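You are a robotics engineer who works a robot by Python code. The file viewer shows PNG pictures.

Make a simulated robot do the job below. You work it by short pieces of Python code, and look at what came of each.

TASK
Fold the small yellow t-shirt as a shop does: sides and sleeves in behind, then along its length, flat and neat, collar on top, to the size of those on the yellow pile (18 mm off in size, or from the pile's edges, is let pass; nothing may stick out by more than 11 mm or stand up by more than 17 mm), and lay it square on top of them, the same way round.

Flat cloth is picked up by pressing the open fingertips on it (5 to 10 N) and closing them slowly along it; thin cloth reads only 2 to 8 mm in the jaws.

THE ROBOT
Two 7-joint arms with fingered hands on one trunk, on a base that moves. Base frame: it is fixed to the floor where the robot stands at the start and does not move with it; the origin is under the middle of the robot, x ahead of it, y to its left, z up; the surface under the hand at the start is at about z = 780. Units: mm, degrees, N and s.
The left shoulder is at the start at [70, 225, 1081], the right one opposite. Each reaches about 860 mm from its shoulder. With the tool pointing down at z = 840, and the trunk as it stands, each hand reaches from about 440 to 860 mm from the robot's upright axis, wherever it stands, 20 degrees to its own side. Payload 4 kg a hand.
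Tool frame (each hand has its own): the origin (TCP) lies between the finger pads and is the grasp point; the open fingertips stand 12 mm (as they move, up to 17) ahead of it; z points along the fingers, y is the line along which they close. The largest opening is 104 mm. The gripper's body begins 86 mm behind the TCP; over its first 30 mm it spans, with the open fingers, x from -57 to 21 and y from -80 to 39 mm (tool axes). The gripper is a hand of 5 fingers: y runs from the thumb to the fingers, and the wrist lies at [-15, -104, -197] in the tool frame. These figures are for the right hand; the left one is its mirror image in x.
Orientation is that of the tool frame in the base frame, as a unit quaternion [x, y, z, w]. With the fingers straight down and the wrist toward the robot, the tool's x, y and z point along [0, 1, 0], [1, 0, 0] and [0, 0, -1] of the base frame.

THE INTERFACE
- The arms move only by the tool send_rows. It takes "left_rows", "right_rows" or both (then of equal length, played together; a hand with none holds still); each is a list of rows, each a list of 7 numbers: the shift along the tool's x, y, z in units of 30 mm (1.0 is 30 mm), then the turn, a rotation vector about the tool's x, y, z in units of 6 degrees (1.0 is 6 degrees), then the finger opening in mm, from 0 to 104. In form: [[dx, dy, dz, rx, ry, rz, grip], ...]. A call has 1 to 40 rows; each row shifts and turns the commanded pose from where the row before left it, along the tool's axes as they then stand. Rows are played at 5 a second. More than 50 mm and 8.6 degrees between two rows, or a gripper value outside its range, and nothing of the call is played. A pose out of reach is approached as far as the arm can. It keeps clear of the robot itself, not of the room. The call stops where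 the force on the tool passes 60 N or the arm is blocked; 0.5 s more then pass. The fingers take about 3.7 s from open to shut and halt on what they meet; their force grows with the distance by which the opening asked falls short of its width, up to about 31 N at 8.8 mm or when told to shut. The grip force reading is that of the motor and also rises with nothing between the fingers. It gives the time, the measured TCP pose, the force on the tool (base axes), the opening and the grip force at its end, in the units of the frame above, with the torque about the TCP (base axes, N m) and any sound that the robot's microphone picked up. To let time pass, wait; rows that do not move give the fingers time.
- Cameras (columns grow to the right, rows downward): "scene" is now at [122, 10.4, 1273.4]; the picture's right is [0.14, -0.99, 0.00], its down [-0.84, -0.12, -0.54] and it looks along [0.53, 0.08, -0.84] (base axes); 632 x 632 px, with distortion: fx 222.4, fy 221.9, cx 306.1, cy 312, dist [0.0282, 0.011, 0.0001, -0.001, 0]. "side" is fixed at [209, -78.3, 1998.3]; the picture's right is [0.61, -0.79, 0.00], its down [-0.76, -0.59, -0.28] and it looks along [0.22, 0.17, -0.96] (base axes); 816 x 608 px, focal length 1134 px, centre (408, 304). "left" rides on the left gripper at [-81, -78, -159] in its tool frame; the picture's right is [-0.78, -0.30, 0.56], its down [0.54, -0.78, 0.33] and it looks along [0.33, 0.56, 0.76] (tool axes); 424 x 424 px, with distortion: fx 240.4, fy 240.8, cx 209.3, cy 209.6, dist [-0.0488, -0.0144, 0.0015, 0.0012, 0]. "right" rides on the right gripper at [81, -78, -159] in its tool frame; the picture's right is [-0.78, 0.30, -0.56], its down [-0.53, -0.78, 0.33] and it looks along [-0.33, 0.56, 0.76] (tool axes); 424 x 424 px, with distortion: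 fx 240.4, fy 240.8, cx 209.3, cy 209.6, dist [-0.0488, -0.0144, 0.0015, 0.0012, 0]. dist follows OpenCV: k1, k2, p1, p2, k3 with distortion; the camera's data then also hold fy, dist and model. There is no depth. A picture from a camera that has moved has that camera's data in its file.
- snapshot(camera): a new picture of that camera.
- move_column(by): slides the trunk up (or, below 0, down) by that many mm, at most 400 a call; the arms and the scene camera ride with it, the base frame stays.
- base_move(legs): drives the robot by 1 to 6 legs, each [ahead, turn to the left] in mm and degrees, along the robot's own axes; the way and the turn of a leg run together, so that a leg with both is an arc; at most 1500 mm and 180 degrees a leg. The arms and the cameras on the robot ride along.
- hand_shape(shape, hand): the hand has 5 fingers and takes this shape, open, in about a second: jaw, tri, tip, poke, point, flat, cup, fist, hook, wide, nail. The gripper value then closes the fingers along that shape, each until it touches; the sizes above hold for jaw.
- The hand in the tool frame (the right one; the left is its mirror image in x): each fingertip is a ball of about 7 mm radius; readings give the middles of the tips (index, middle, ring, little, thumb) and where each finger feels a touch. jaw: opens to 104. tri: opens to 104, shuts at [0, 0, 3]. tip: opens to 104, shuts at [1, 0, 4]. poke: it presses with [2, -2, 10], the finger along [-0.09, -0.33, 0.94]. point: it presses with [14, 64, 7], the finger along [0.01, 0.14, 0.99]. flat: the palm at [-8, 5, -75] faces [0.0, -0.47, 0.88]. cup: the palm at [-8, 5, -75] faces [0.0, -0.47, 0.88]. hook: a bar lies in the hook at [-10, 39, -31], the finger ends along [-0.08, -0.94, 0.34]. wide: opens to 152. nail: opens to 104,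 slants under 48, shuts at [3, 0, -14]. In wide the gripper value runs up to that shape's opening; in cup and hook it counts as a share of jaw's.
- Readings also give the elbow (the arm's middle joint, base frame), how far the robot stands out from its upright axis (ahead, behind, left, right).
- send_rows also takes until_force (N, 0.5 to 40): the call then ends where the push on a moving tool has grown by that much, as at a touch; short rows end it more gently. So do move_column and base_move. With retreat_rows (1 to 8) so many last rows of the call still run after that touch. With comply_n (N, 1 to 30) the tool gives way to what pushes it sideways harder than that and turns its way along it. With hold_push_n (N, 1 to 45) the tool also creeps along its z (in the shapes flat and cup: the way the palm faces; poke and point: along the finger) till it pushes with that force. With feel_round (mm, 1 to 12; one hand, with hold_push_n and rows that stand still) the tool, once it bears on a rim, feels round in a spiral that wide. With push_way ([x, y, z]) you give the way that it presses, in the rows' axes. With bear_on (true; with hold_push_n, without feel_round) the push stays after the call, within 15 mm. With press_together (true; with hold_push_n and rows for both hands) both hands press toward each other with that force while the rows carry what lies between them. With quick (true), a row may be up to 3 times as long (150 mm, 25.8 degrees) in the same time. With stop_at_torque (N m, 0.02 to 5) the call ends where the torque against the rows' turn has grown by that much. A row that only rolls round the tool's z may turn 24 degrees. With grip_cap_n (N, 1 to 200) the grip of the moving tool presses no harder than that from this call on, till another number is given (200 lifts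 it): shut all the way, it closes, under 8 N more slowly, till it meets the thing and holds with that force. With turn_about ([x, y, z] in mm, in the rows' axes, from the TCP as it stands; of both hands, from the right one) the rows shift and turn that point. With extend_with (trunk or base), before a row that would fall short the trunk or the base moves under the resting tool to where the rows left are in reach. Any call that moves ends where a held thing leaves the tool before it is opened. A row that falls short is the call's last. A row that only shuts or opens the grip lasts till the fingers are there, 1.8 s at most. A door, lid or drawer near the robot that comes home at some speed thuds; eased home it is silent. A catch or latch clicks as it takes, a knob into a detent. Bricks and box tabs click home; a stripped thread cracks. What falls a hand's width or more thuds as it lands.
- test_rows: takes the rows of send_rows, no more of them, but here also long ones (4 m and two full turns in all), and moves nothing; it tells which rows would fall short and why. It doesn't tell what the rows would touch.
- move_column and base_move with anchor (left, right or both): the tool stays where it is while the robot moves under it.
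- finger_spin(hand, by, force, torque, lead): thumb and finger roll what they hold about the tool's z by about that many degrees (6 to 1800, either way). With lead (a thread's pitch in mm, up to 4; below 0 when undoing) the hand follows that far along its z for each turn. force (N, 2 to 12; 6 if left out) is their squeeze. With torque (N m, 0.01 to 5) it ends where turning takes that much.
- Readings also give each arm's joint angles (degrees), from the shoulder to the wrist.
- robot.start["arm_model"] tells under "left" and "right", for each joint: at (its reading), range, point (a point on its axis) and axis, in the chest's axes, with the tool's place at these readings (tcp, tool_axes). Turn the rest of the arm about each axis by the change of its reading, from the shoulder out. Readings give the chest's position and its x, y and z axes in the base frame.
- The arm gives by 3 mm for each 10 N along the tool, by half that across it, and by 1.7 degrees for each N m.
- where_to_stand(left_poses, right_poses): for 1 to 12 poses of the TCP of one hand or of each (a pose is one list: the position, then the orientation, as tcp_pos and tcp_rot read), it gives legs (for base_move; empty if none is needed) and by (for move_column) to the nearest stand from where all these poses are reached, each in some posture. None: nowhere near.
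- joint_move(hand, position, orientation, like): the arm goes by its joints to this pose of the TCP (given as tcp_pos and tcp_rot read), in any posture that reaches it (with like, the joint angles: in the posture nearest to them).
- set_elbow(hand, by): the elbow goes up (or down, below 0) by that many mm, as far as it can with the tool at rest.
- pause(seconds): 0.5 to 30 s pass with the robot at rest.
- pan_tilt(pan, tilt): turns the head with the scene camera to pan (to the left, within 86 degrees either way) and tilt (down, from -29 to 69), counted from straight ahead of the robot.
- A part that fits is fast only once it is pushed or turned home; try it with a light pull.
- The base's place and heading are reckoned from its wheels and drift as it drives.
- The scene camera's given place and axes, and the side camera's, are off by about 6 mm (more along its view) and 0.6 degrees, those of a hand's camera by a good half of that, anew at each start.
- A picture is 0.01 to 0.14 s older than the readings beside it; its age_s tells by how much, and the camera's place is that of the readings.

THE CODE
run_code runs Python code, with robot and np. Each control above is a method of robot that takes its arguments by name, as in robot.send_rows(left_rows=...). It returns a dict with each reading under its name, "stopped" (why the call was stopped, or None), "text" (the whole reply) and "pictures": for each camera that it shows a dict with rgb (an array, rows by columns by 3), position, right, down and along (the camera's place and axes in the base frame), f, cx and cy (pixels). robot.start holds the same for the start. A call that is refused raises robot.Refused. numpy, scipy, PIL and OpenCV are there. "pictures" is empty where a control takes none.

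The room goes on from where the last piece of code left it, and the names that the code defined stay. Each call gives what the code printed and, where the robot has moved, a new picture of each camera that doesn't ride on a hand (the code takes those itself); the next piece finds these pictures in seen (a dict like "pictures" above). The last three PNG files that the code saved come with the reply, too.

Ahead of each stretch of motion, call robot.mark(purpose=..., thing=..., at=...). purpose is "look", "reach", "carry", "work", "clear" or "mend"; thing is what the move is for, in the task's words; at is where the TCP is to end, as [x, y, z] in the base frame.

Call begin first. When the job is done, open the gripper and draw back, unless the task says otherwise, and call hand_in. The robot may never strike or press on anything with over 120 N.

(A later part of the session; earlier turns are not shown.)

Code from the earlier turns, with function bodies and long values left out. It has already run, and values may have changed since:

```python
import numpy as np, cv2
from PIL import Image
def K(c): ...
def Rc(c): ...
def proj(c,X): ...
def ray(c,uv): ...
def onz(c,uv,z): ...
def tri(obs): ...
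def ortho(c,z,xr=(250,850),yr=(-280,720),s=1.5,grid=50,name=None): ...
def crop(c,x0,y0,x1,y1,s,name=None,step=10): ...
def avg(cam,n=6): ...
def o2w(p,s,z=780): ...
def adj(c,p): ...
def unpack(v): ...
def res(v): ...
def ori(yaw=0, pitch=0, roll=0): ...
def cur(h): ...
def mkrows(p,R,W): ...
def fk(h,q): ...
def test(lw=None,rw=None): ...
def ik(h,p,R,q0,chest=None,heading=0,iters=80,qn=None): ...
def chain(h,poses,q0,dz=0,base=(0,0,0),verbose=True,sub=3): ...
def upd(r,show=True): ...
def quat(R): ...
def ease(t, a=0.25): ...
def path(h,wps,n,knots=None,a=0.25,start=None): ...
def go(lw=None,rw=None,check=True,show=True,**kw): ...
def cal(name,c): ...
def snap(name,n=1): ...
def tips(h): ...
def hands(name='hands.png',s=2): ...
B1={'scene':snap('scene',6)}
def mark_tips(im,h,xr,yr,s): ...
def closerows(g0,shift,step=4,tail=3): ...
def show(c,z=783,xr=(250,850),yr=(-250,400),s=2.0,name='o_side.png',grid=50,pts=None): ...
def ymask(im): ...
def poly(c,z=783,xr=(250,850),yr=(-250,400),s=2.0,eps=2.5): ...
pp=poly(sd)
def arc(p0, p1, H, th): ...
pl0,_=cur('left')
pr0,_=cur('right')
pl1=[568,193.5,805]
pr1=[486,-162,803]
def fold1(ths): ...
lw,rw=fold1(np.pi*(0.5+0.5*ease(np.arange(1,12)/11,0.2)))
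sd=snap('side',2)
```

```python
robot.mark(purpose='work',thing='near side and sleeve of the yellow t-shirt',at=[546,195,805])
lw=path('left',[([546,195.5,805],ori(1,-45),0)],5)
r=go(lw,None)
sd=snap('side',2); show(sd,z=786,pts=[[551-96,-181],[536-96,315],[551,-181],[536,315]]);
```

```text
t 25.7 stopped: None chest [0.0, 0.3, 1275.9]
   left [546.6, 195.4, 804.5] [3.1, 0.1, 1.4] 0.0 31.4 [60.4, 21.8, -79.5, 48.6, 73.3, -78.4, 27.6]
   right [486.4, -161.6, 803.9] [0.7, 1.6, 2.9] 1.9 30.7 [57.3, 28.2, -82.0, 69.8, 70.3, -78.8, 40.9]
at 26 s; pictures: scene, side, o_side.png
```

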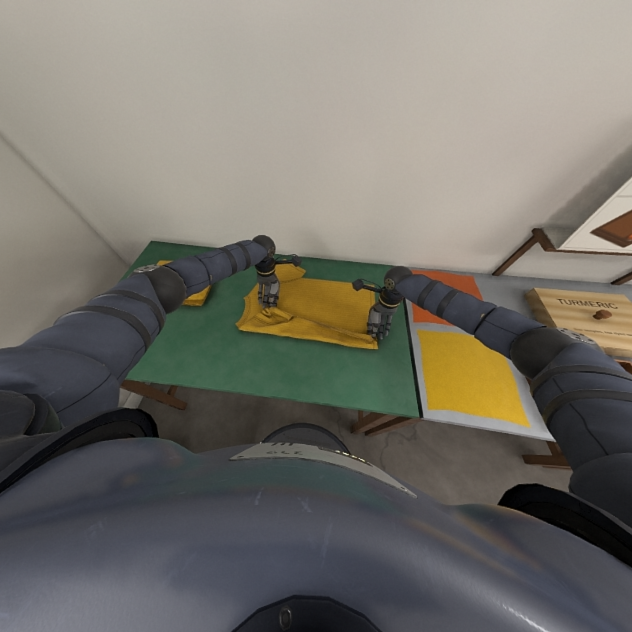

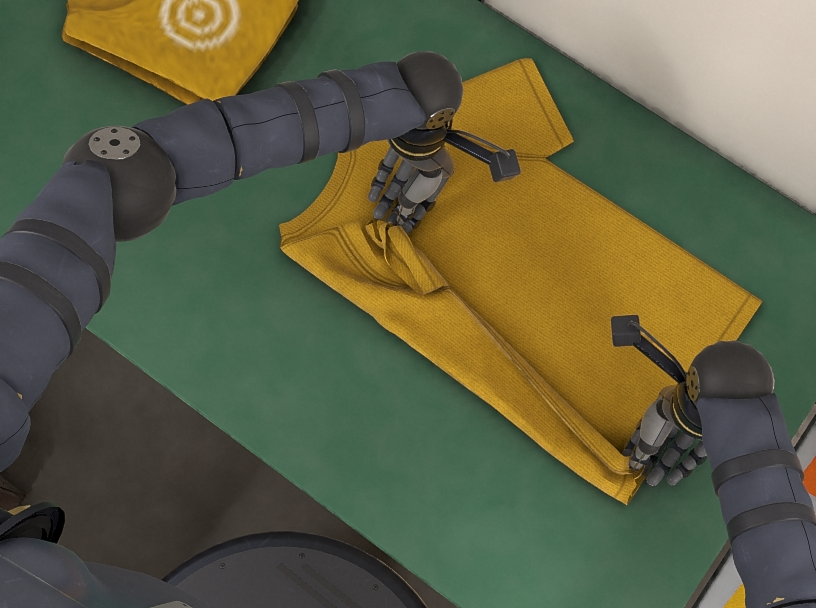

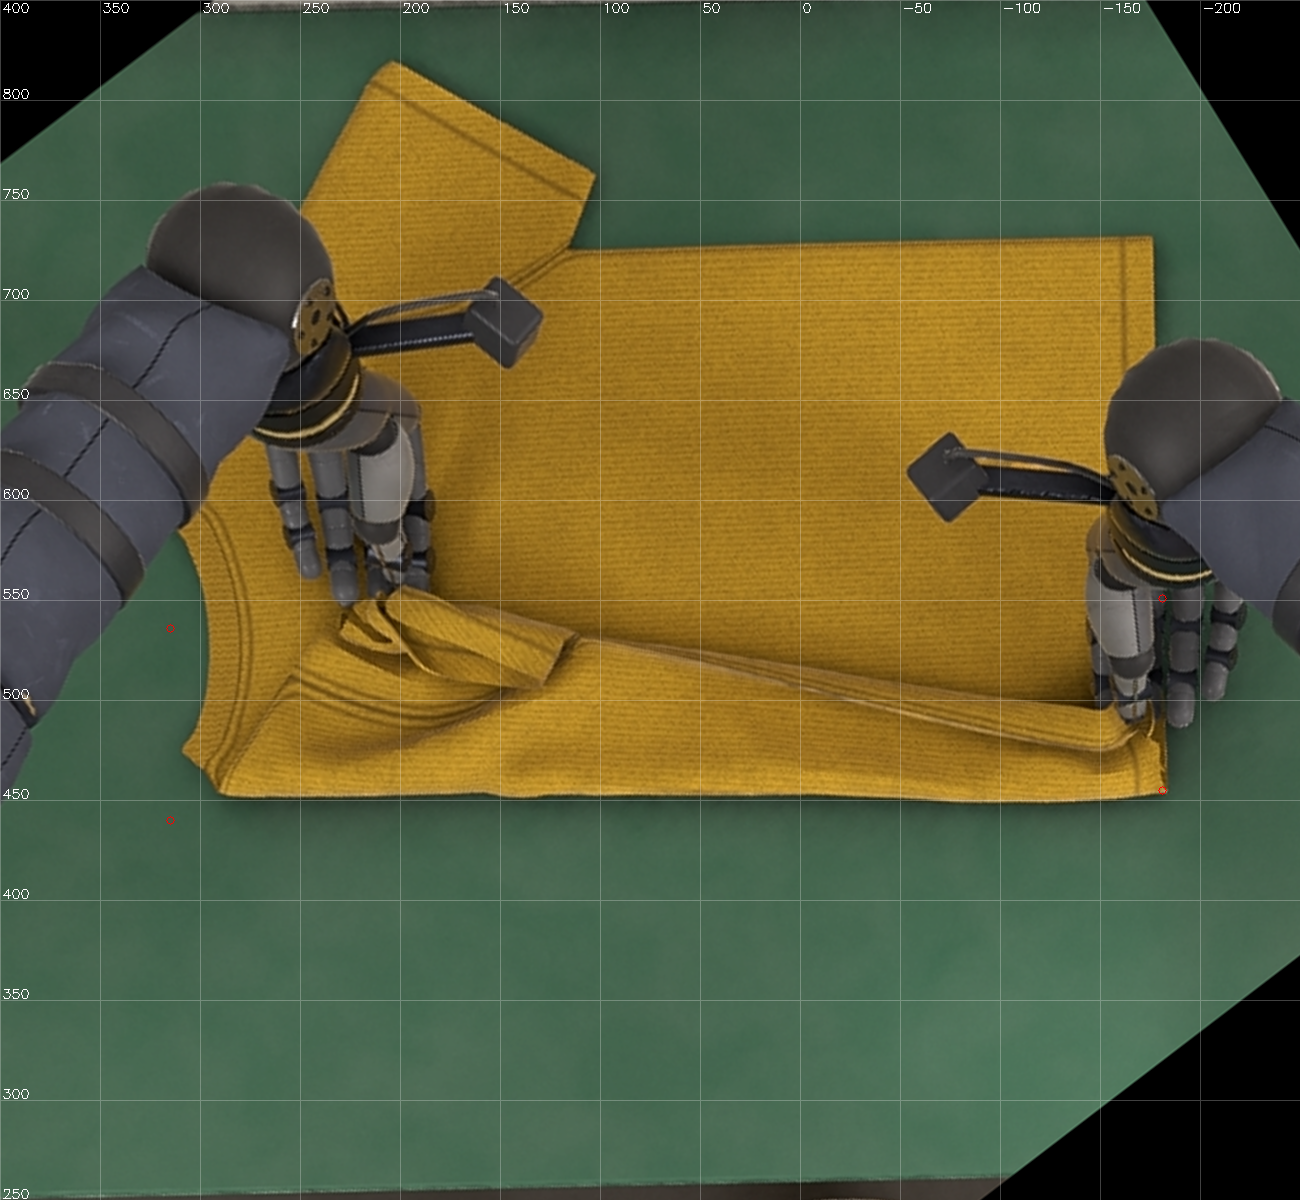

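```python
robot.mark(purpose='mend',thing='near side and sleeve of the yellow t-shirt',at=[500,193,875])
lw=path('left',[([535,195,842],ori(1,-43),0),([498,193,876],ori(1,-40),0)],7)
r=go(lw,None)
L,Rr=hands();sd=snap('side',2); show(sd,z=786,pts=[[551-96,-181],[536-96,315],[551,-181],[536,315]]);
```

```text
t 27.6 stopped: None chest [-0.2, 0.3, 1275.1]
   left [498.4, 193.1, 876.0] [3.6, -2.4, -0.1] 0.0 30.7 [63.0, 37.4, -80.3, 82.3, 71.8, -82.4, 45.7]
   right [486.3, -161.7, 803.9] [0.3, 1.3, 3.2] 1.9 31.3 [57.4, 28.2, -82.0, 69.9, 70.4, -78.9, 41.0]
at 29 s; pictures: scene, side, hands.png, o_side.png
```

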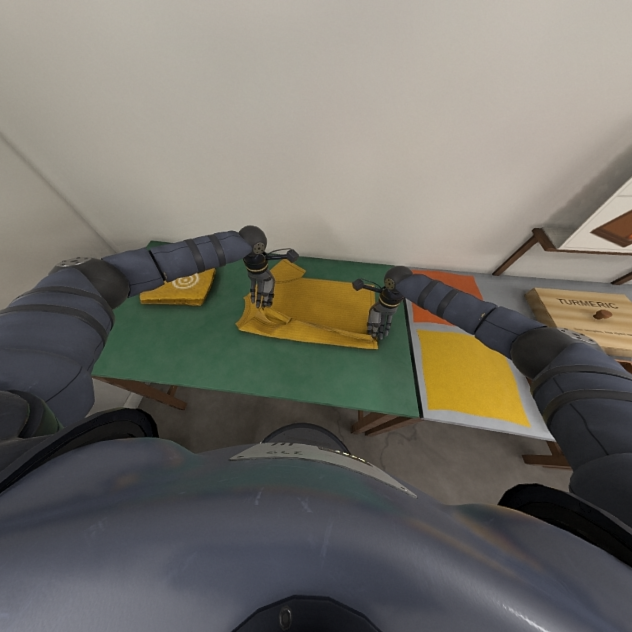

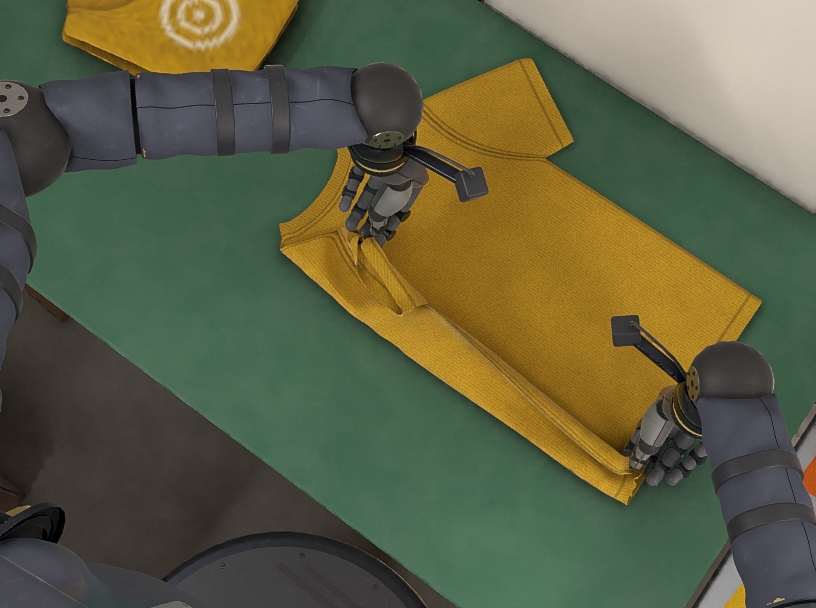

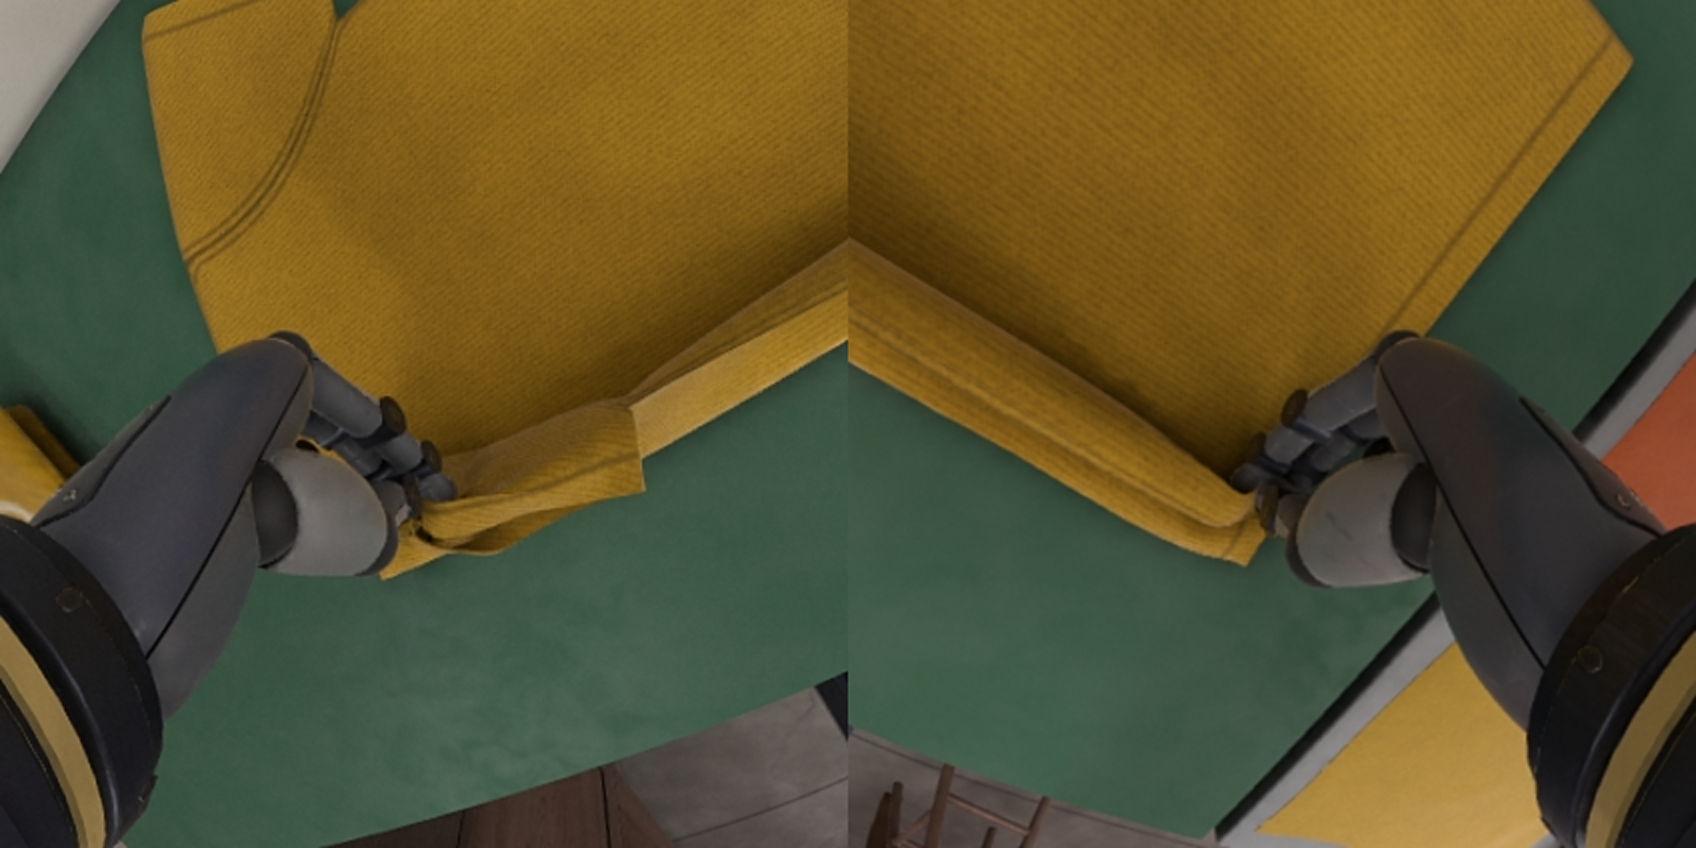

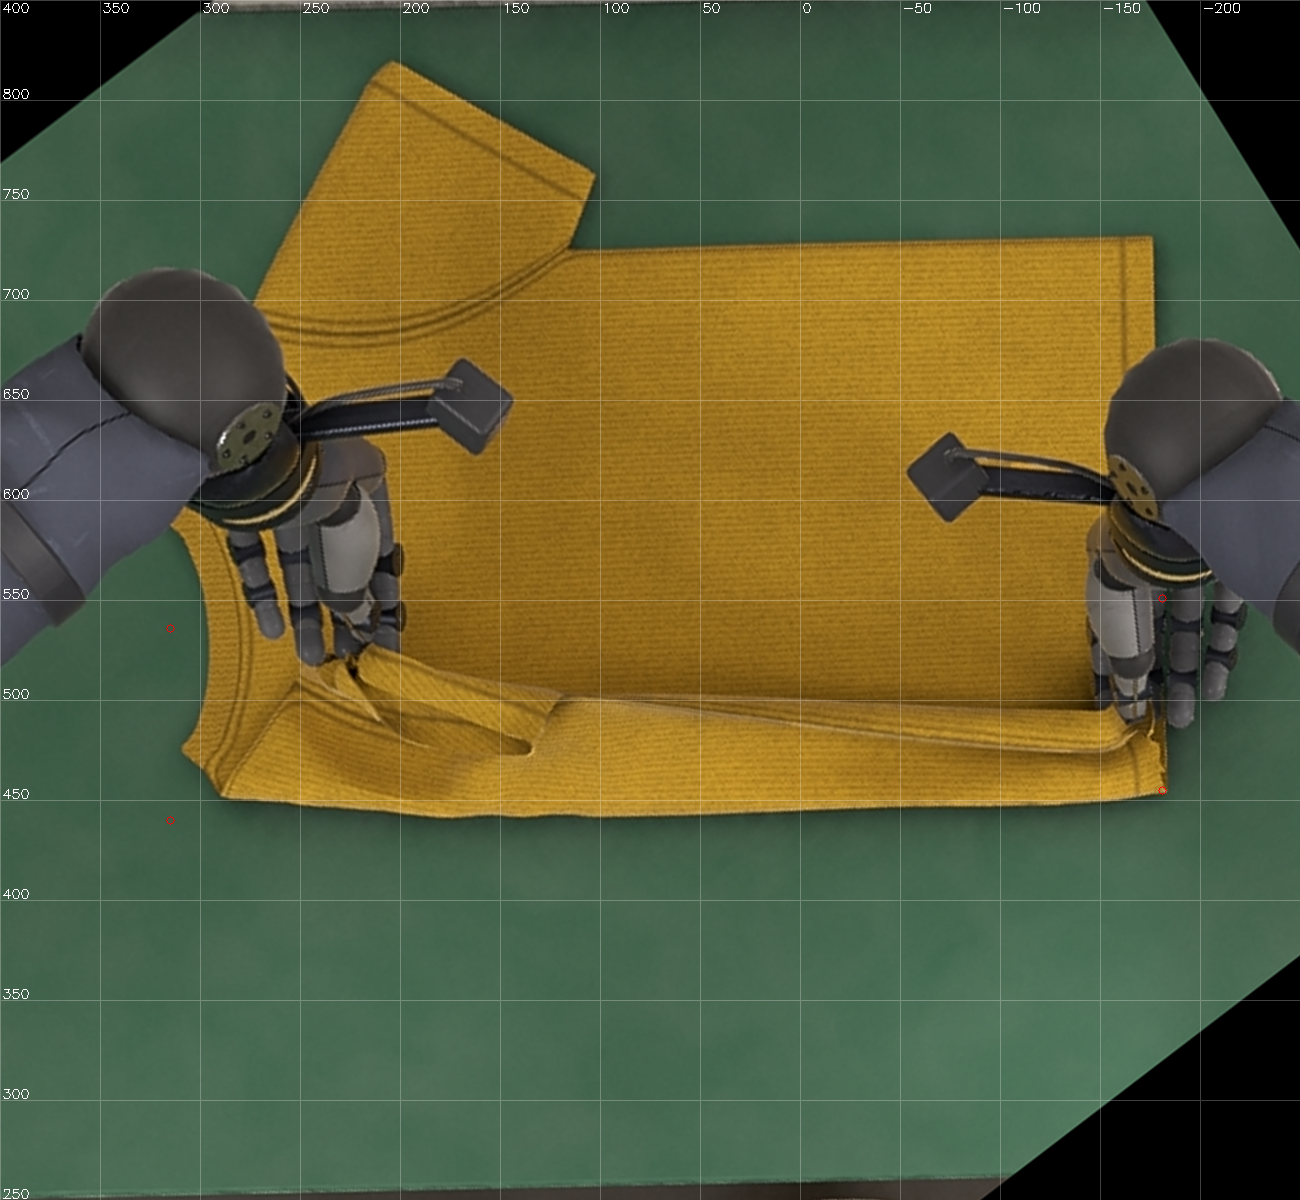

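```python
robot.mark(purpose='mend',thing='near side and sleeve of the yellow t-shirt',at=[445,186,900])
lw=path('left',[([472,189,894],ori(1,-38),0),([443,186,901],ori(1,-36),0)],6)
r=go(lw,None)
L,Rr=hands();sd=snap('side',2); show(sd,z=786,pts=[[551-96,-181],[536-96,315],[551,-181],[536,315]]);
```

```text
t 30.1 stopped: None chest [0.0, 0.3, 1276.0]
   left [442.9, 186.1, 901.2] [2.4, 1.8, 0.6] 0.0 31.8 [62.1, 45.5, -80.6, 101.9, 68.5, -82.9, 57.0]
   right [486.3, -161.7, 803.7] [0.1, 1.0, 3.3] 1.9 30.6 [57.3, 28.2, -82.0, 69.8, 70.3, -78.8, 40.9]
at 30 s; pictures: scene, side, hands.png, o_side.png
```

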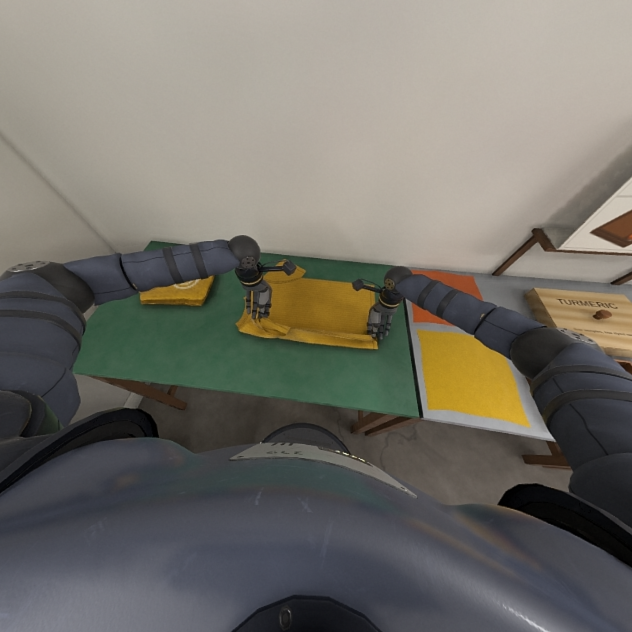

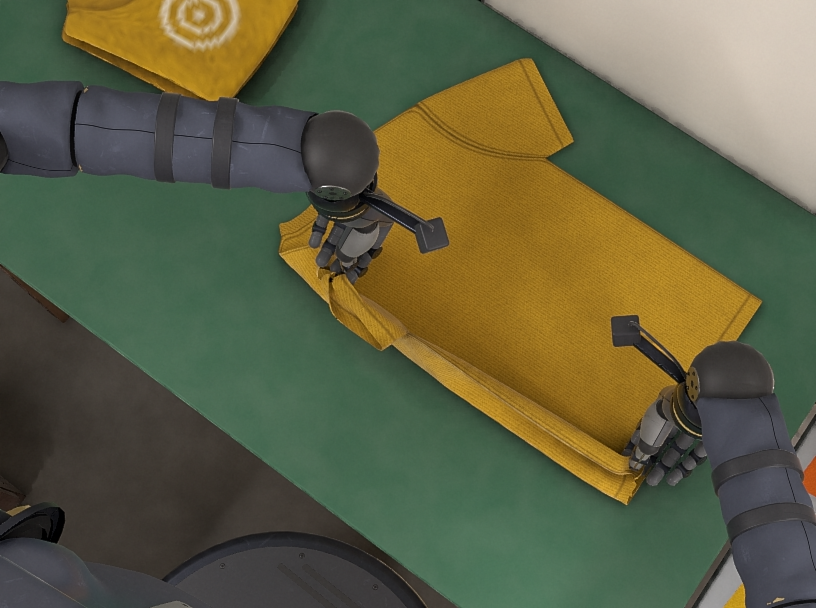

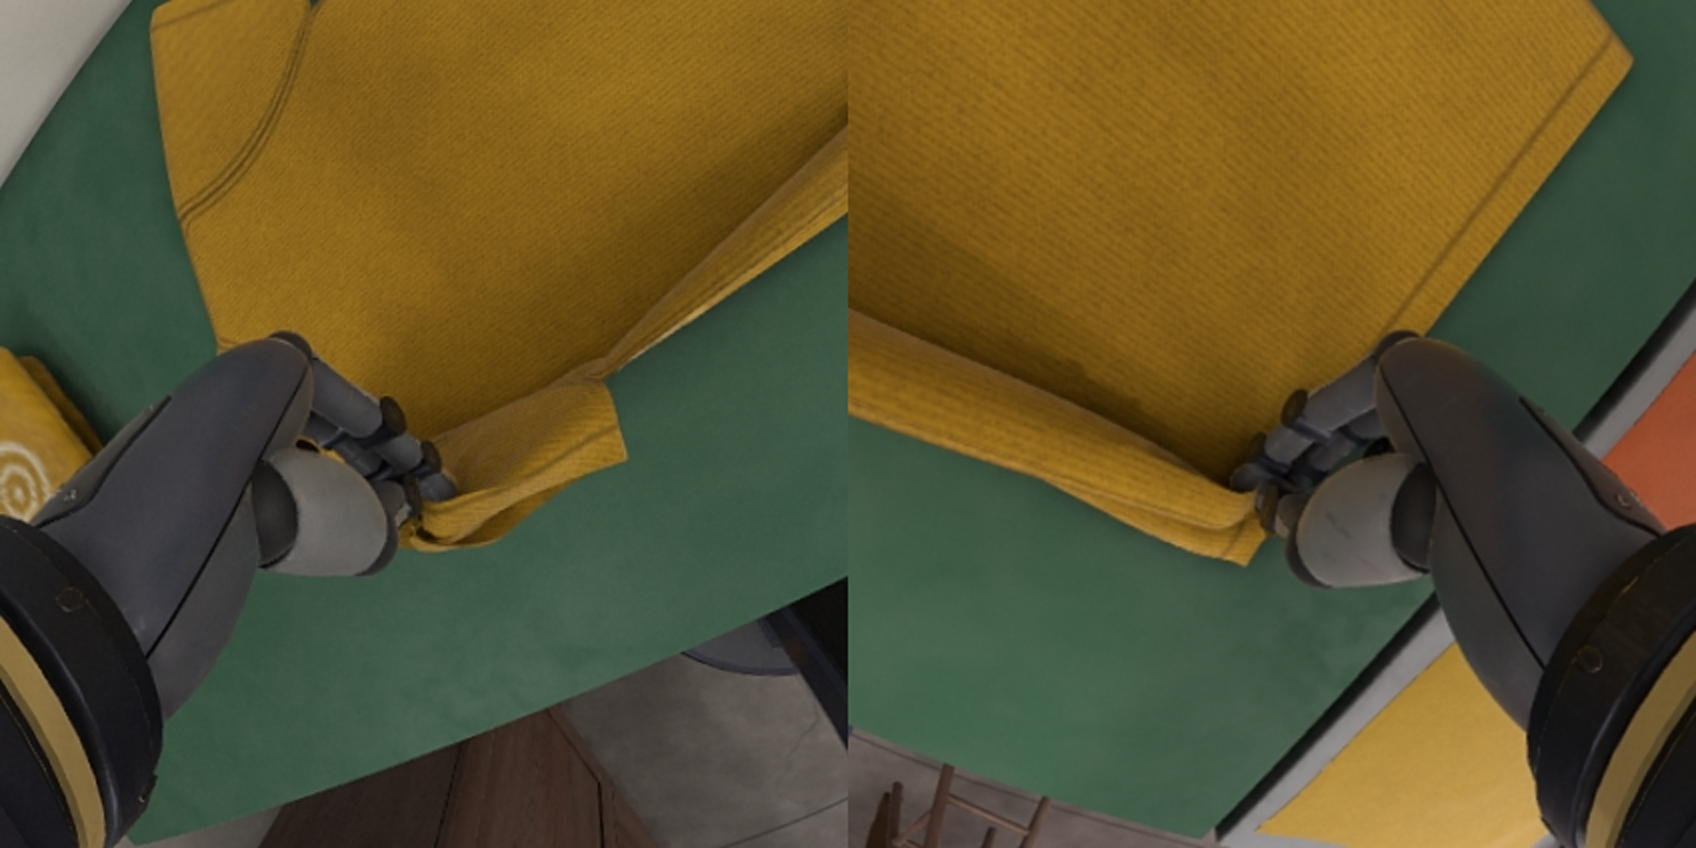

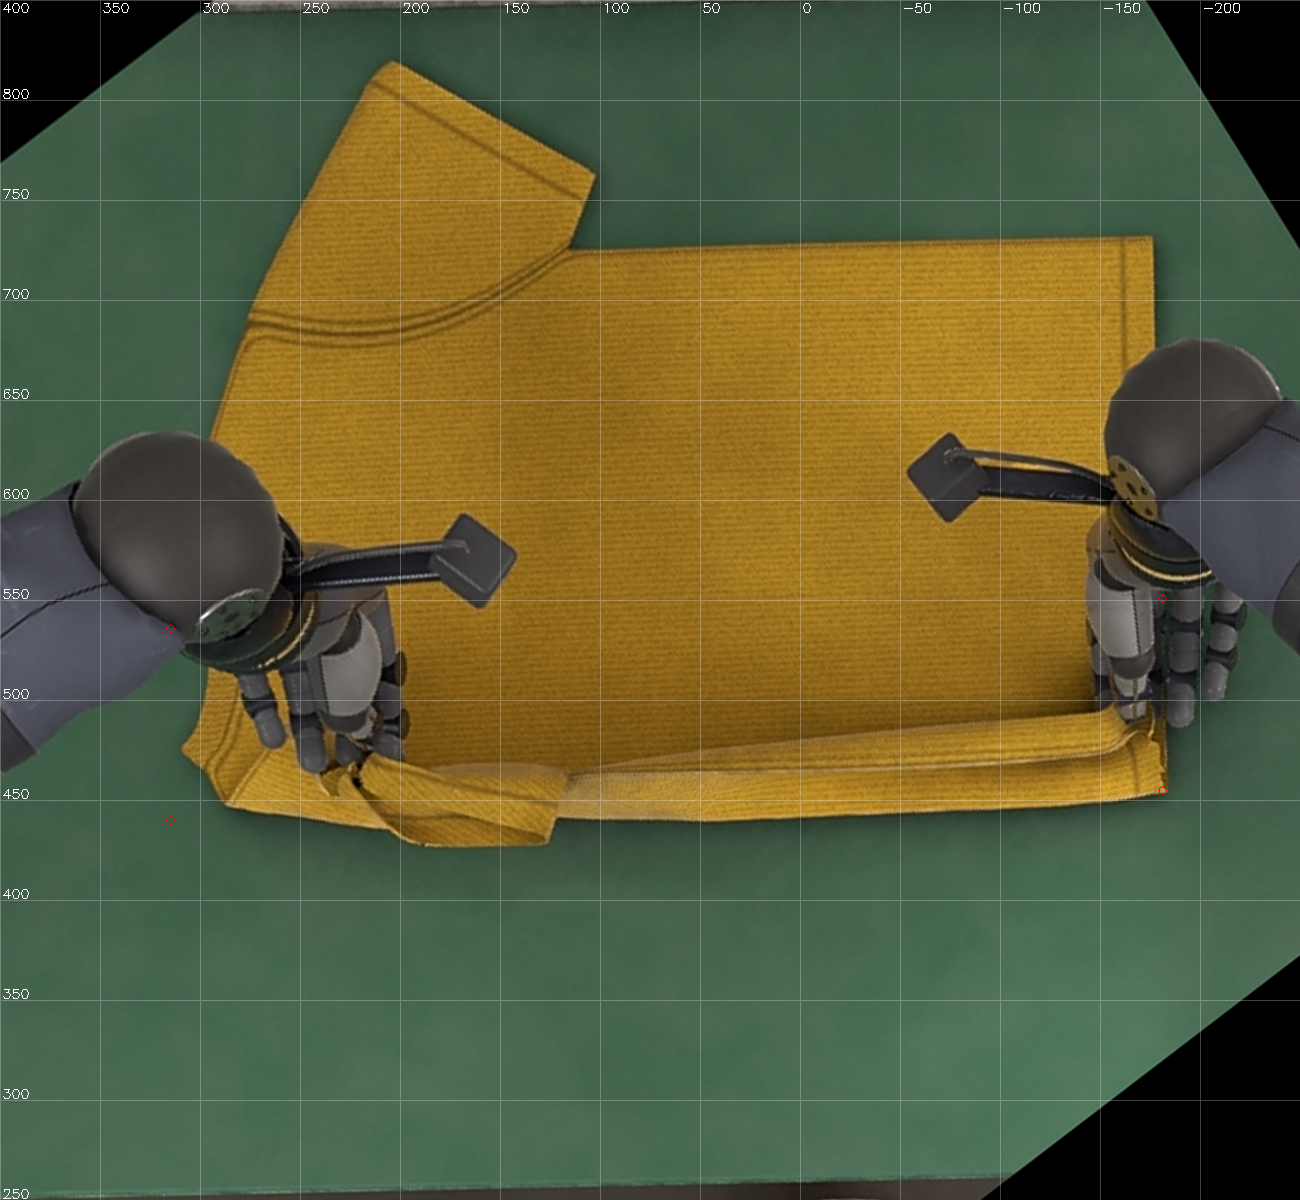

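```python
robot.mark(purpose='mend',thing='near side and sleeve of the yellow t-shirt',at=[548,187,808])
lw=path('left',[([424,186,897],ori(1,-35),0),([424,186,884],ori(1,-35),0),([475,186,866],ori(1,-39),0),([525,187,834],ori(1,-43),0),([548,187,808],ori(1,-45),0)],16,knots=[0,.16,.28,.56,.82,1],a=0.15)
r=go(lw,None)
L,Rr=hands();sd=snap('side',2); show(sd,z=786,pts=[[551-96,-181],[536-96,315],[551,-181],[536,315]]);
```

```text
t 33.9 stopped: None chest [0.0, 0.2, 1275.7]
   left [548.2, 186.7, 808.7] [3.0, -1.4, 1.6] 0.0 31.1 [61.4, 21.4, -81.2, 49.1, 74.8, -77.9, 28.8]
   right [486.3, -161.7, 803.7] [0.0, 1.0, 3.0] 1.9 31.6 [57.3, 28.2, -82.0, 69.9, 70.3, -78.8, 41.0]
at 34 s; pictures: scene, side, hands.png, o_side.png
```

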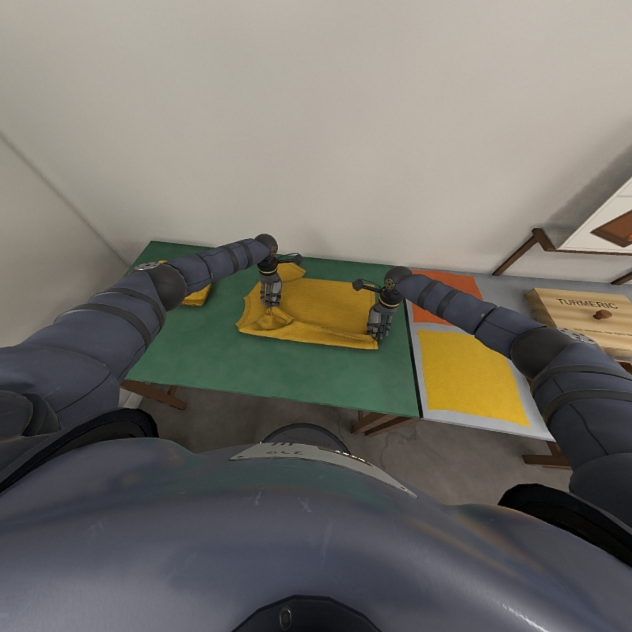

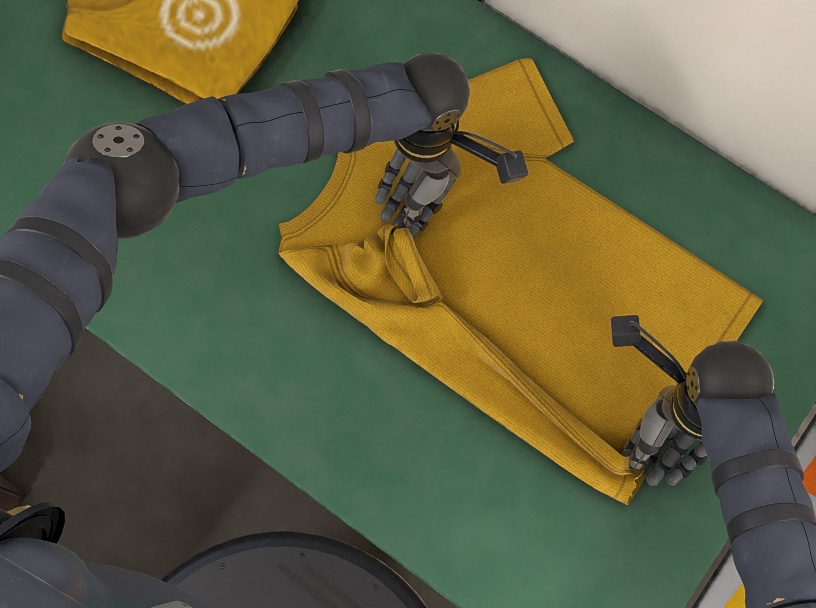

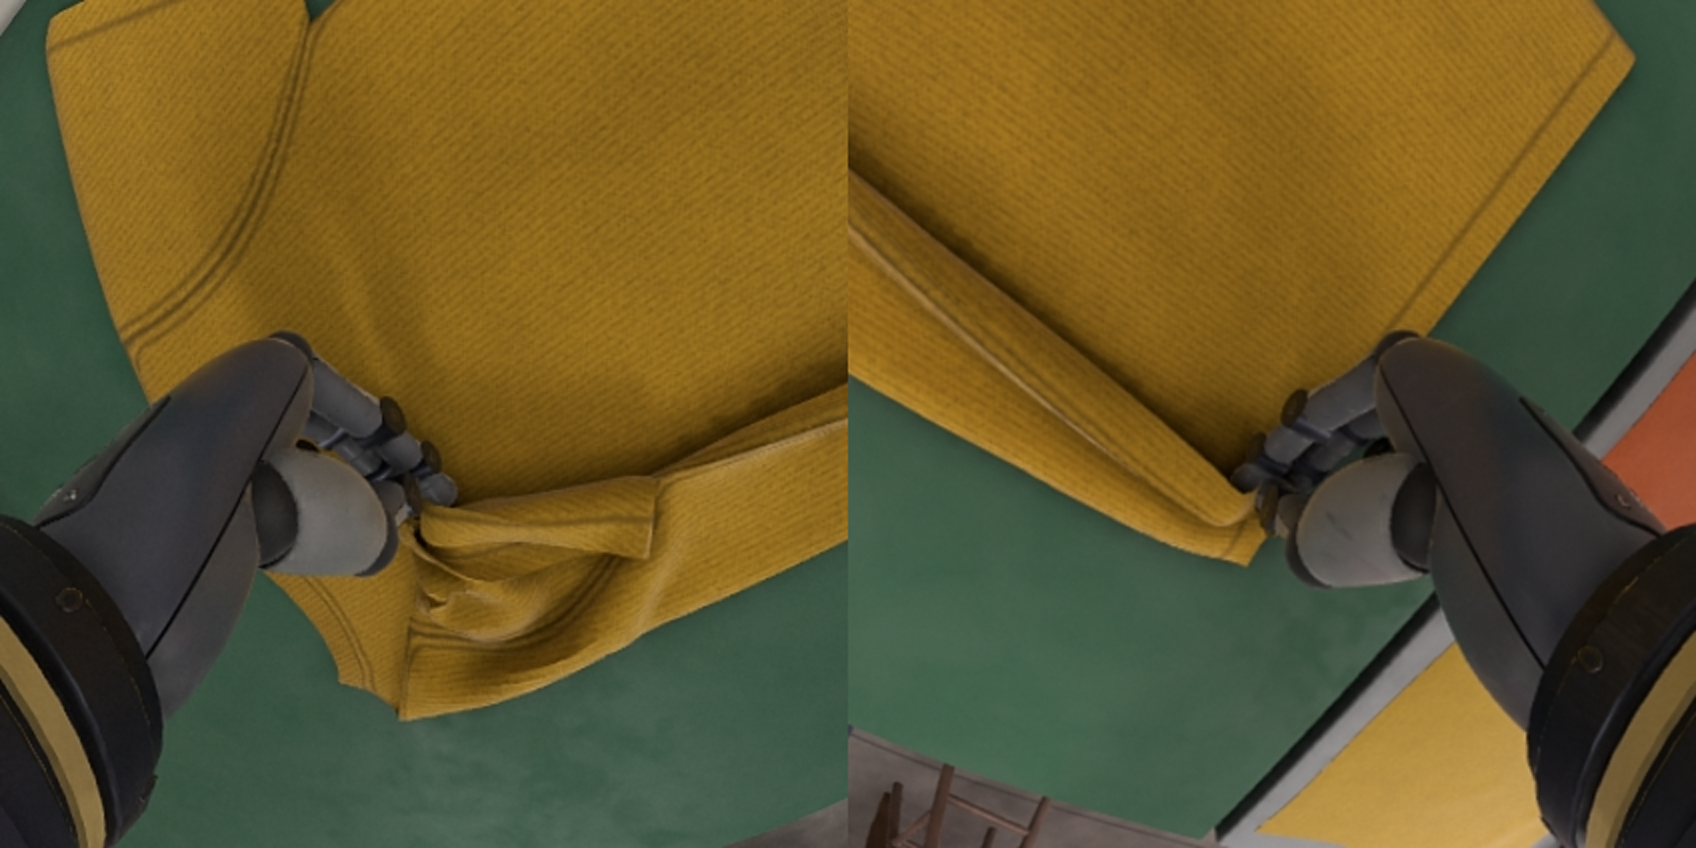

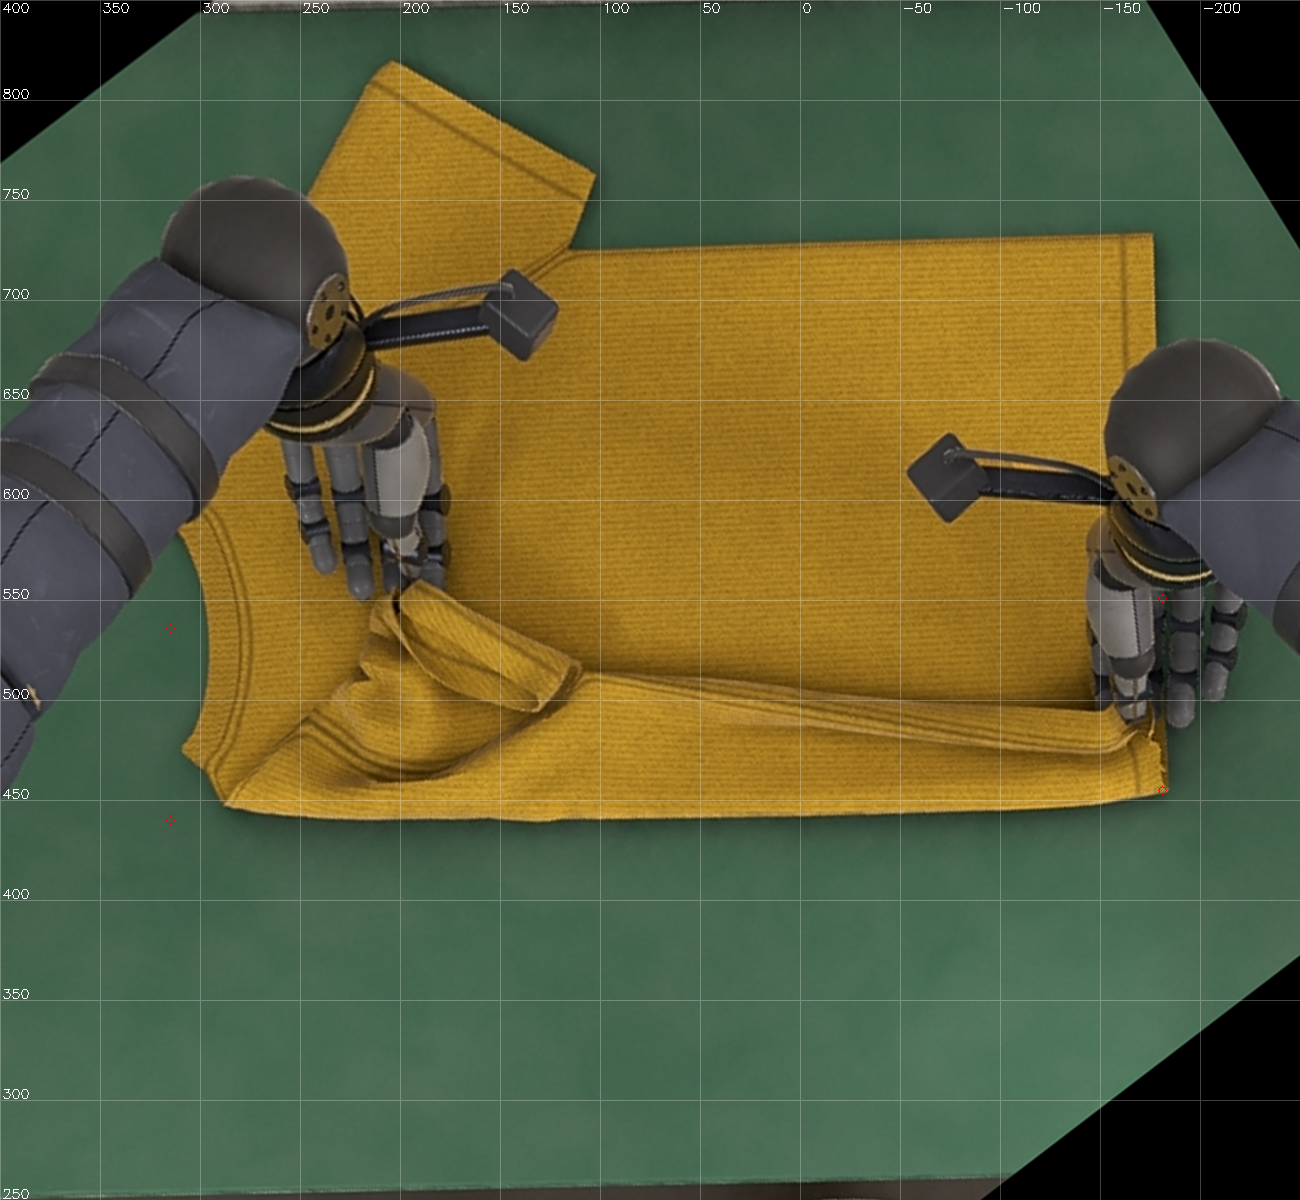

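```python
robot.mark(purpose='work',thing='near side and sleeve of the yellow t-shirt',at=[563,188,804])
lw=path('left',[([563,188,804],ori(1,-47),0)],4)
rw=path('right',[([490,-162.5,803],ori(1,-47),0)],4)
r=go(lw,rw)
L,Rr=hands();sd=snap('side',2); show(sd,z=786,pts=[[551-96,-181],[536-96,315],[551,-181],[536,315]]);
```

```text
t 35.1 stopped: None chest [-0.5, 0.2, 1275.8]
   left [563.2, 187.4, 804.3] [0.2, -0.8, 0.3] 0.0 31.2 [62.5, 14.5, -80.3, 34.3, 76.3, -78.8, 20.9]
   right [489.2, -162.7, 803.9] [-1.3, 0.7, 5.9] 1.6 31.0 [57.6, 26.5, -81.5, 65.7, 72.4, -80.2, 38.5]
at 35 s; pictures: scene, side, hands.png, o_side.png
```

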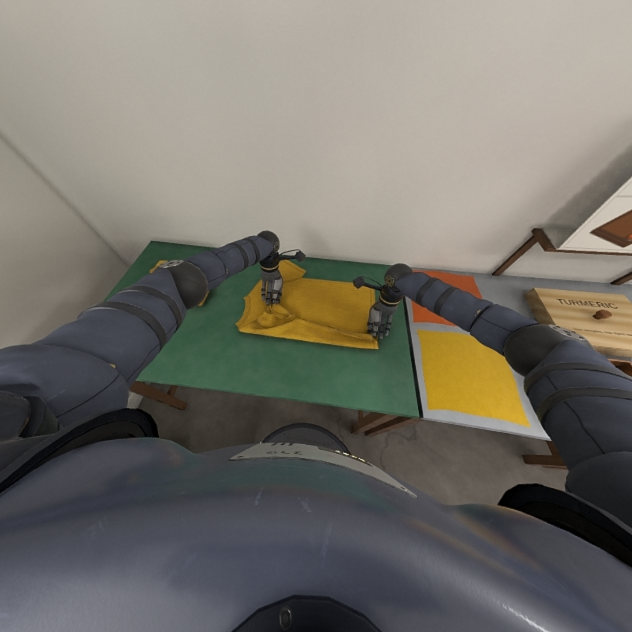

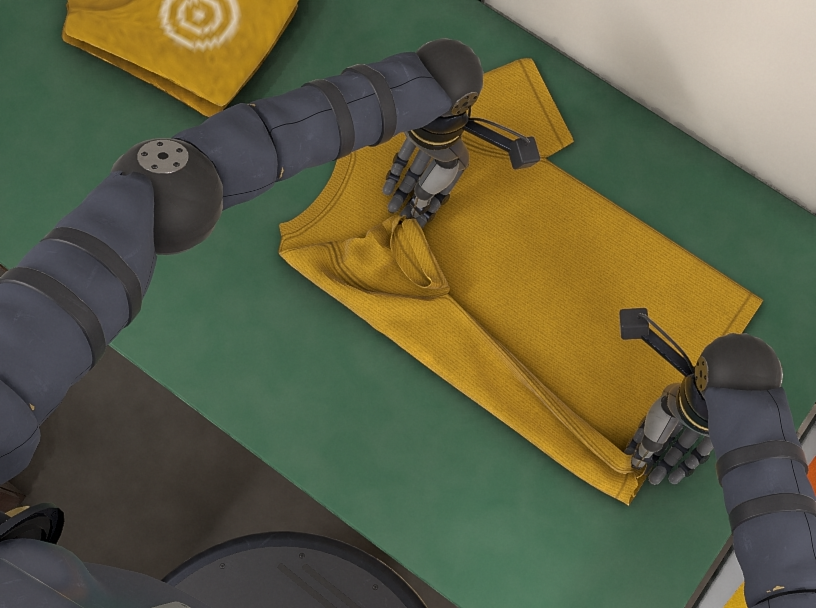

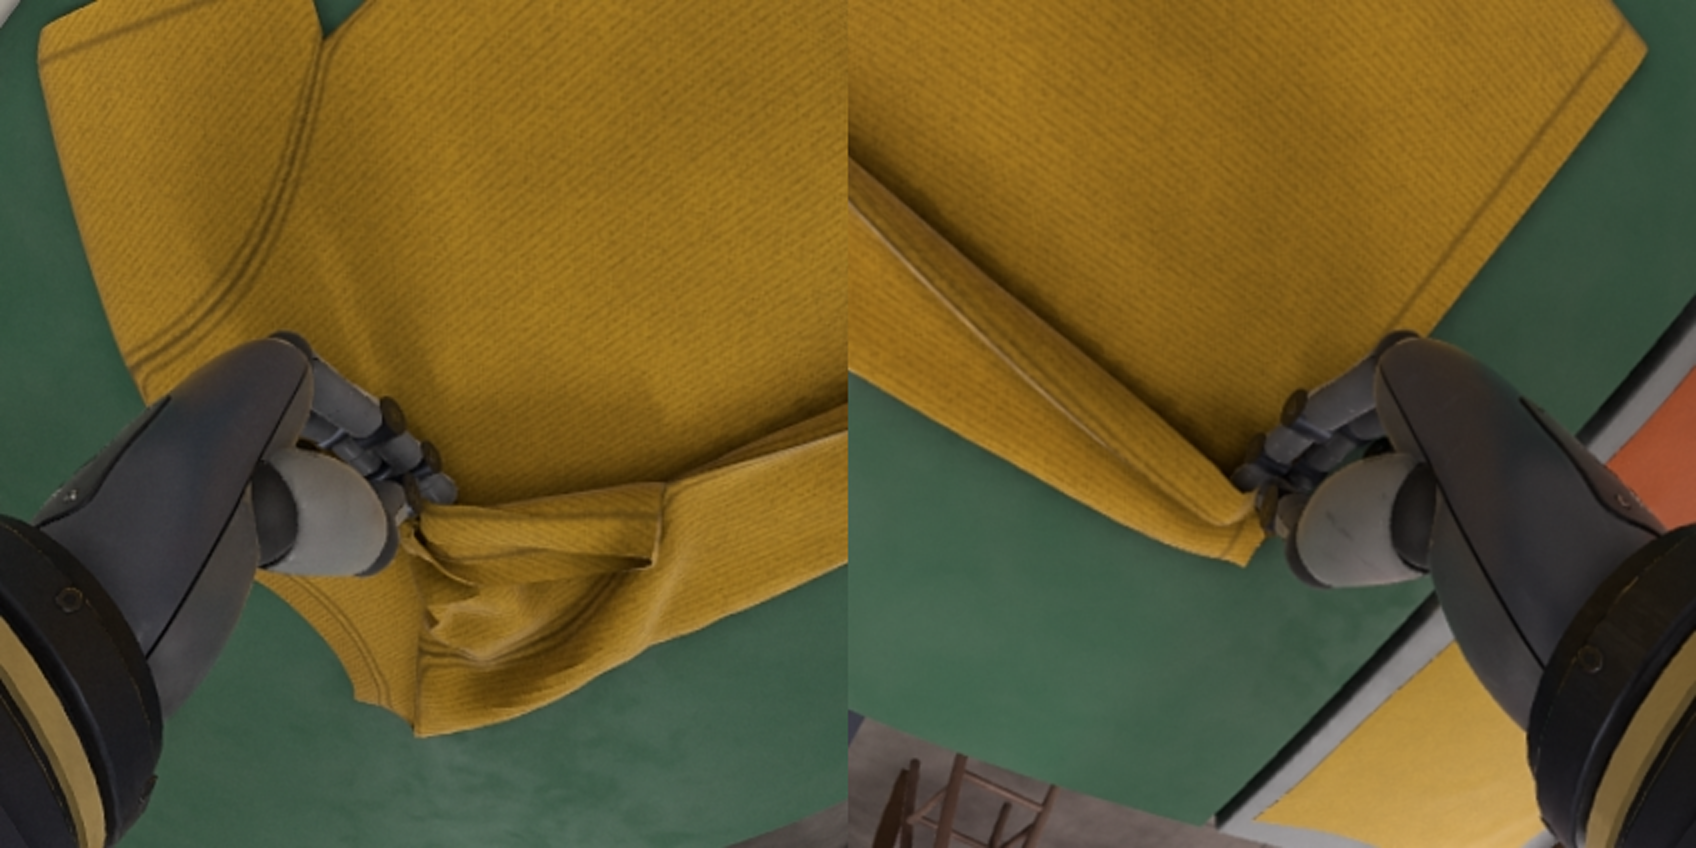

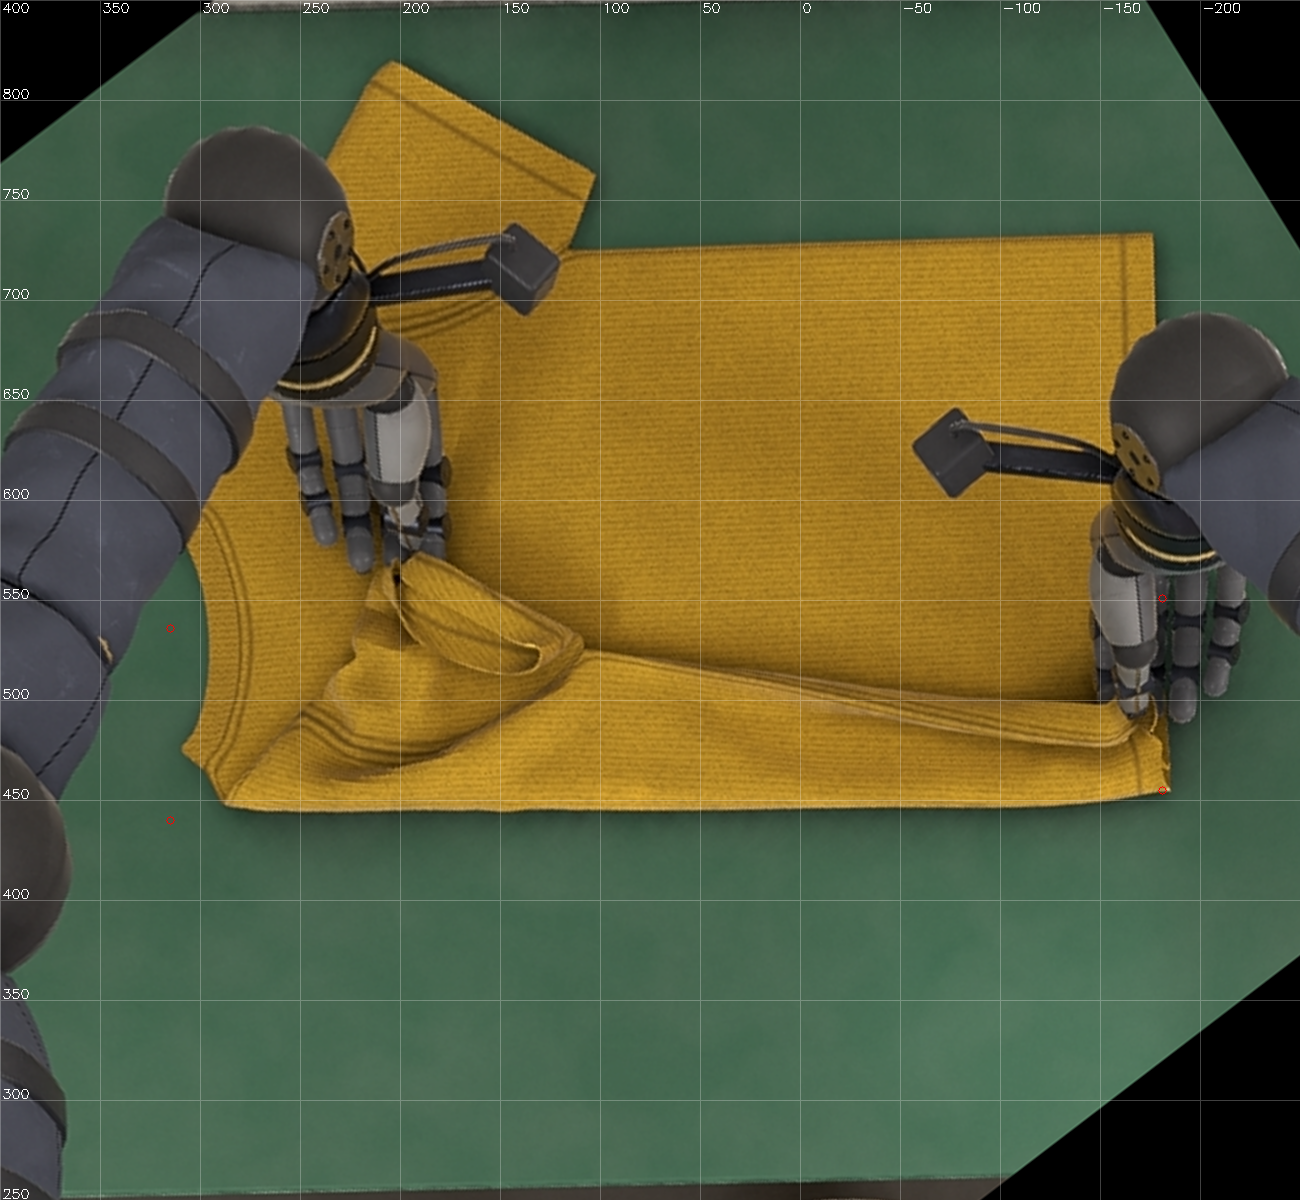

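```python
robot.mark(purpose='clear',thing='near side and sleeve of the yellow t-shirt',at=[567,188,816])
lw=path('left',[([567,188,816],ori(1,-45),32)],7,a=0)
rw=path('right',[([493,-162.5,816],ori(1,-45),32)],7,a=0)
r=go(lw,rw)
L,Rr=hands();sd=snap('side',2); show(sd,z=786,pts=[[551-96,-181],[536-96,315],[551,-181],[536,315]]);
```

```text
t 37.2 stopped: None chest [0.3, -0.3, 1275.7]
   left [567.6, 188.2, 815.9] [0.6, 0.9, 0.9] 31.3 0.0 [63.2, 16.9, -80.3, 39.6, 75.3, -79.1, 23.4]
   right [493.6, -162.9, 814.1] [0.3, -0.6, -0.6] 33.2 0.1 [58.3, 27.6, -81.1, 68.2, 71.7, -80.5, 39.4]
at 37 s; pictures: scene, side, hands.png, o_side.png
```

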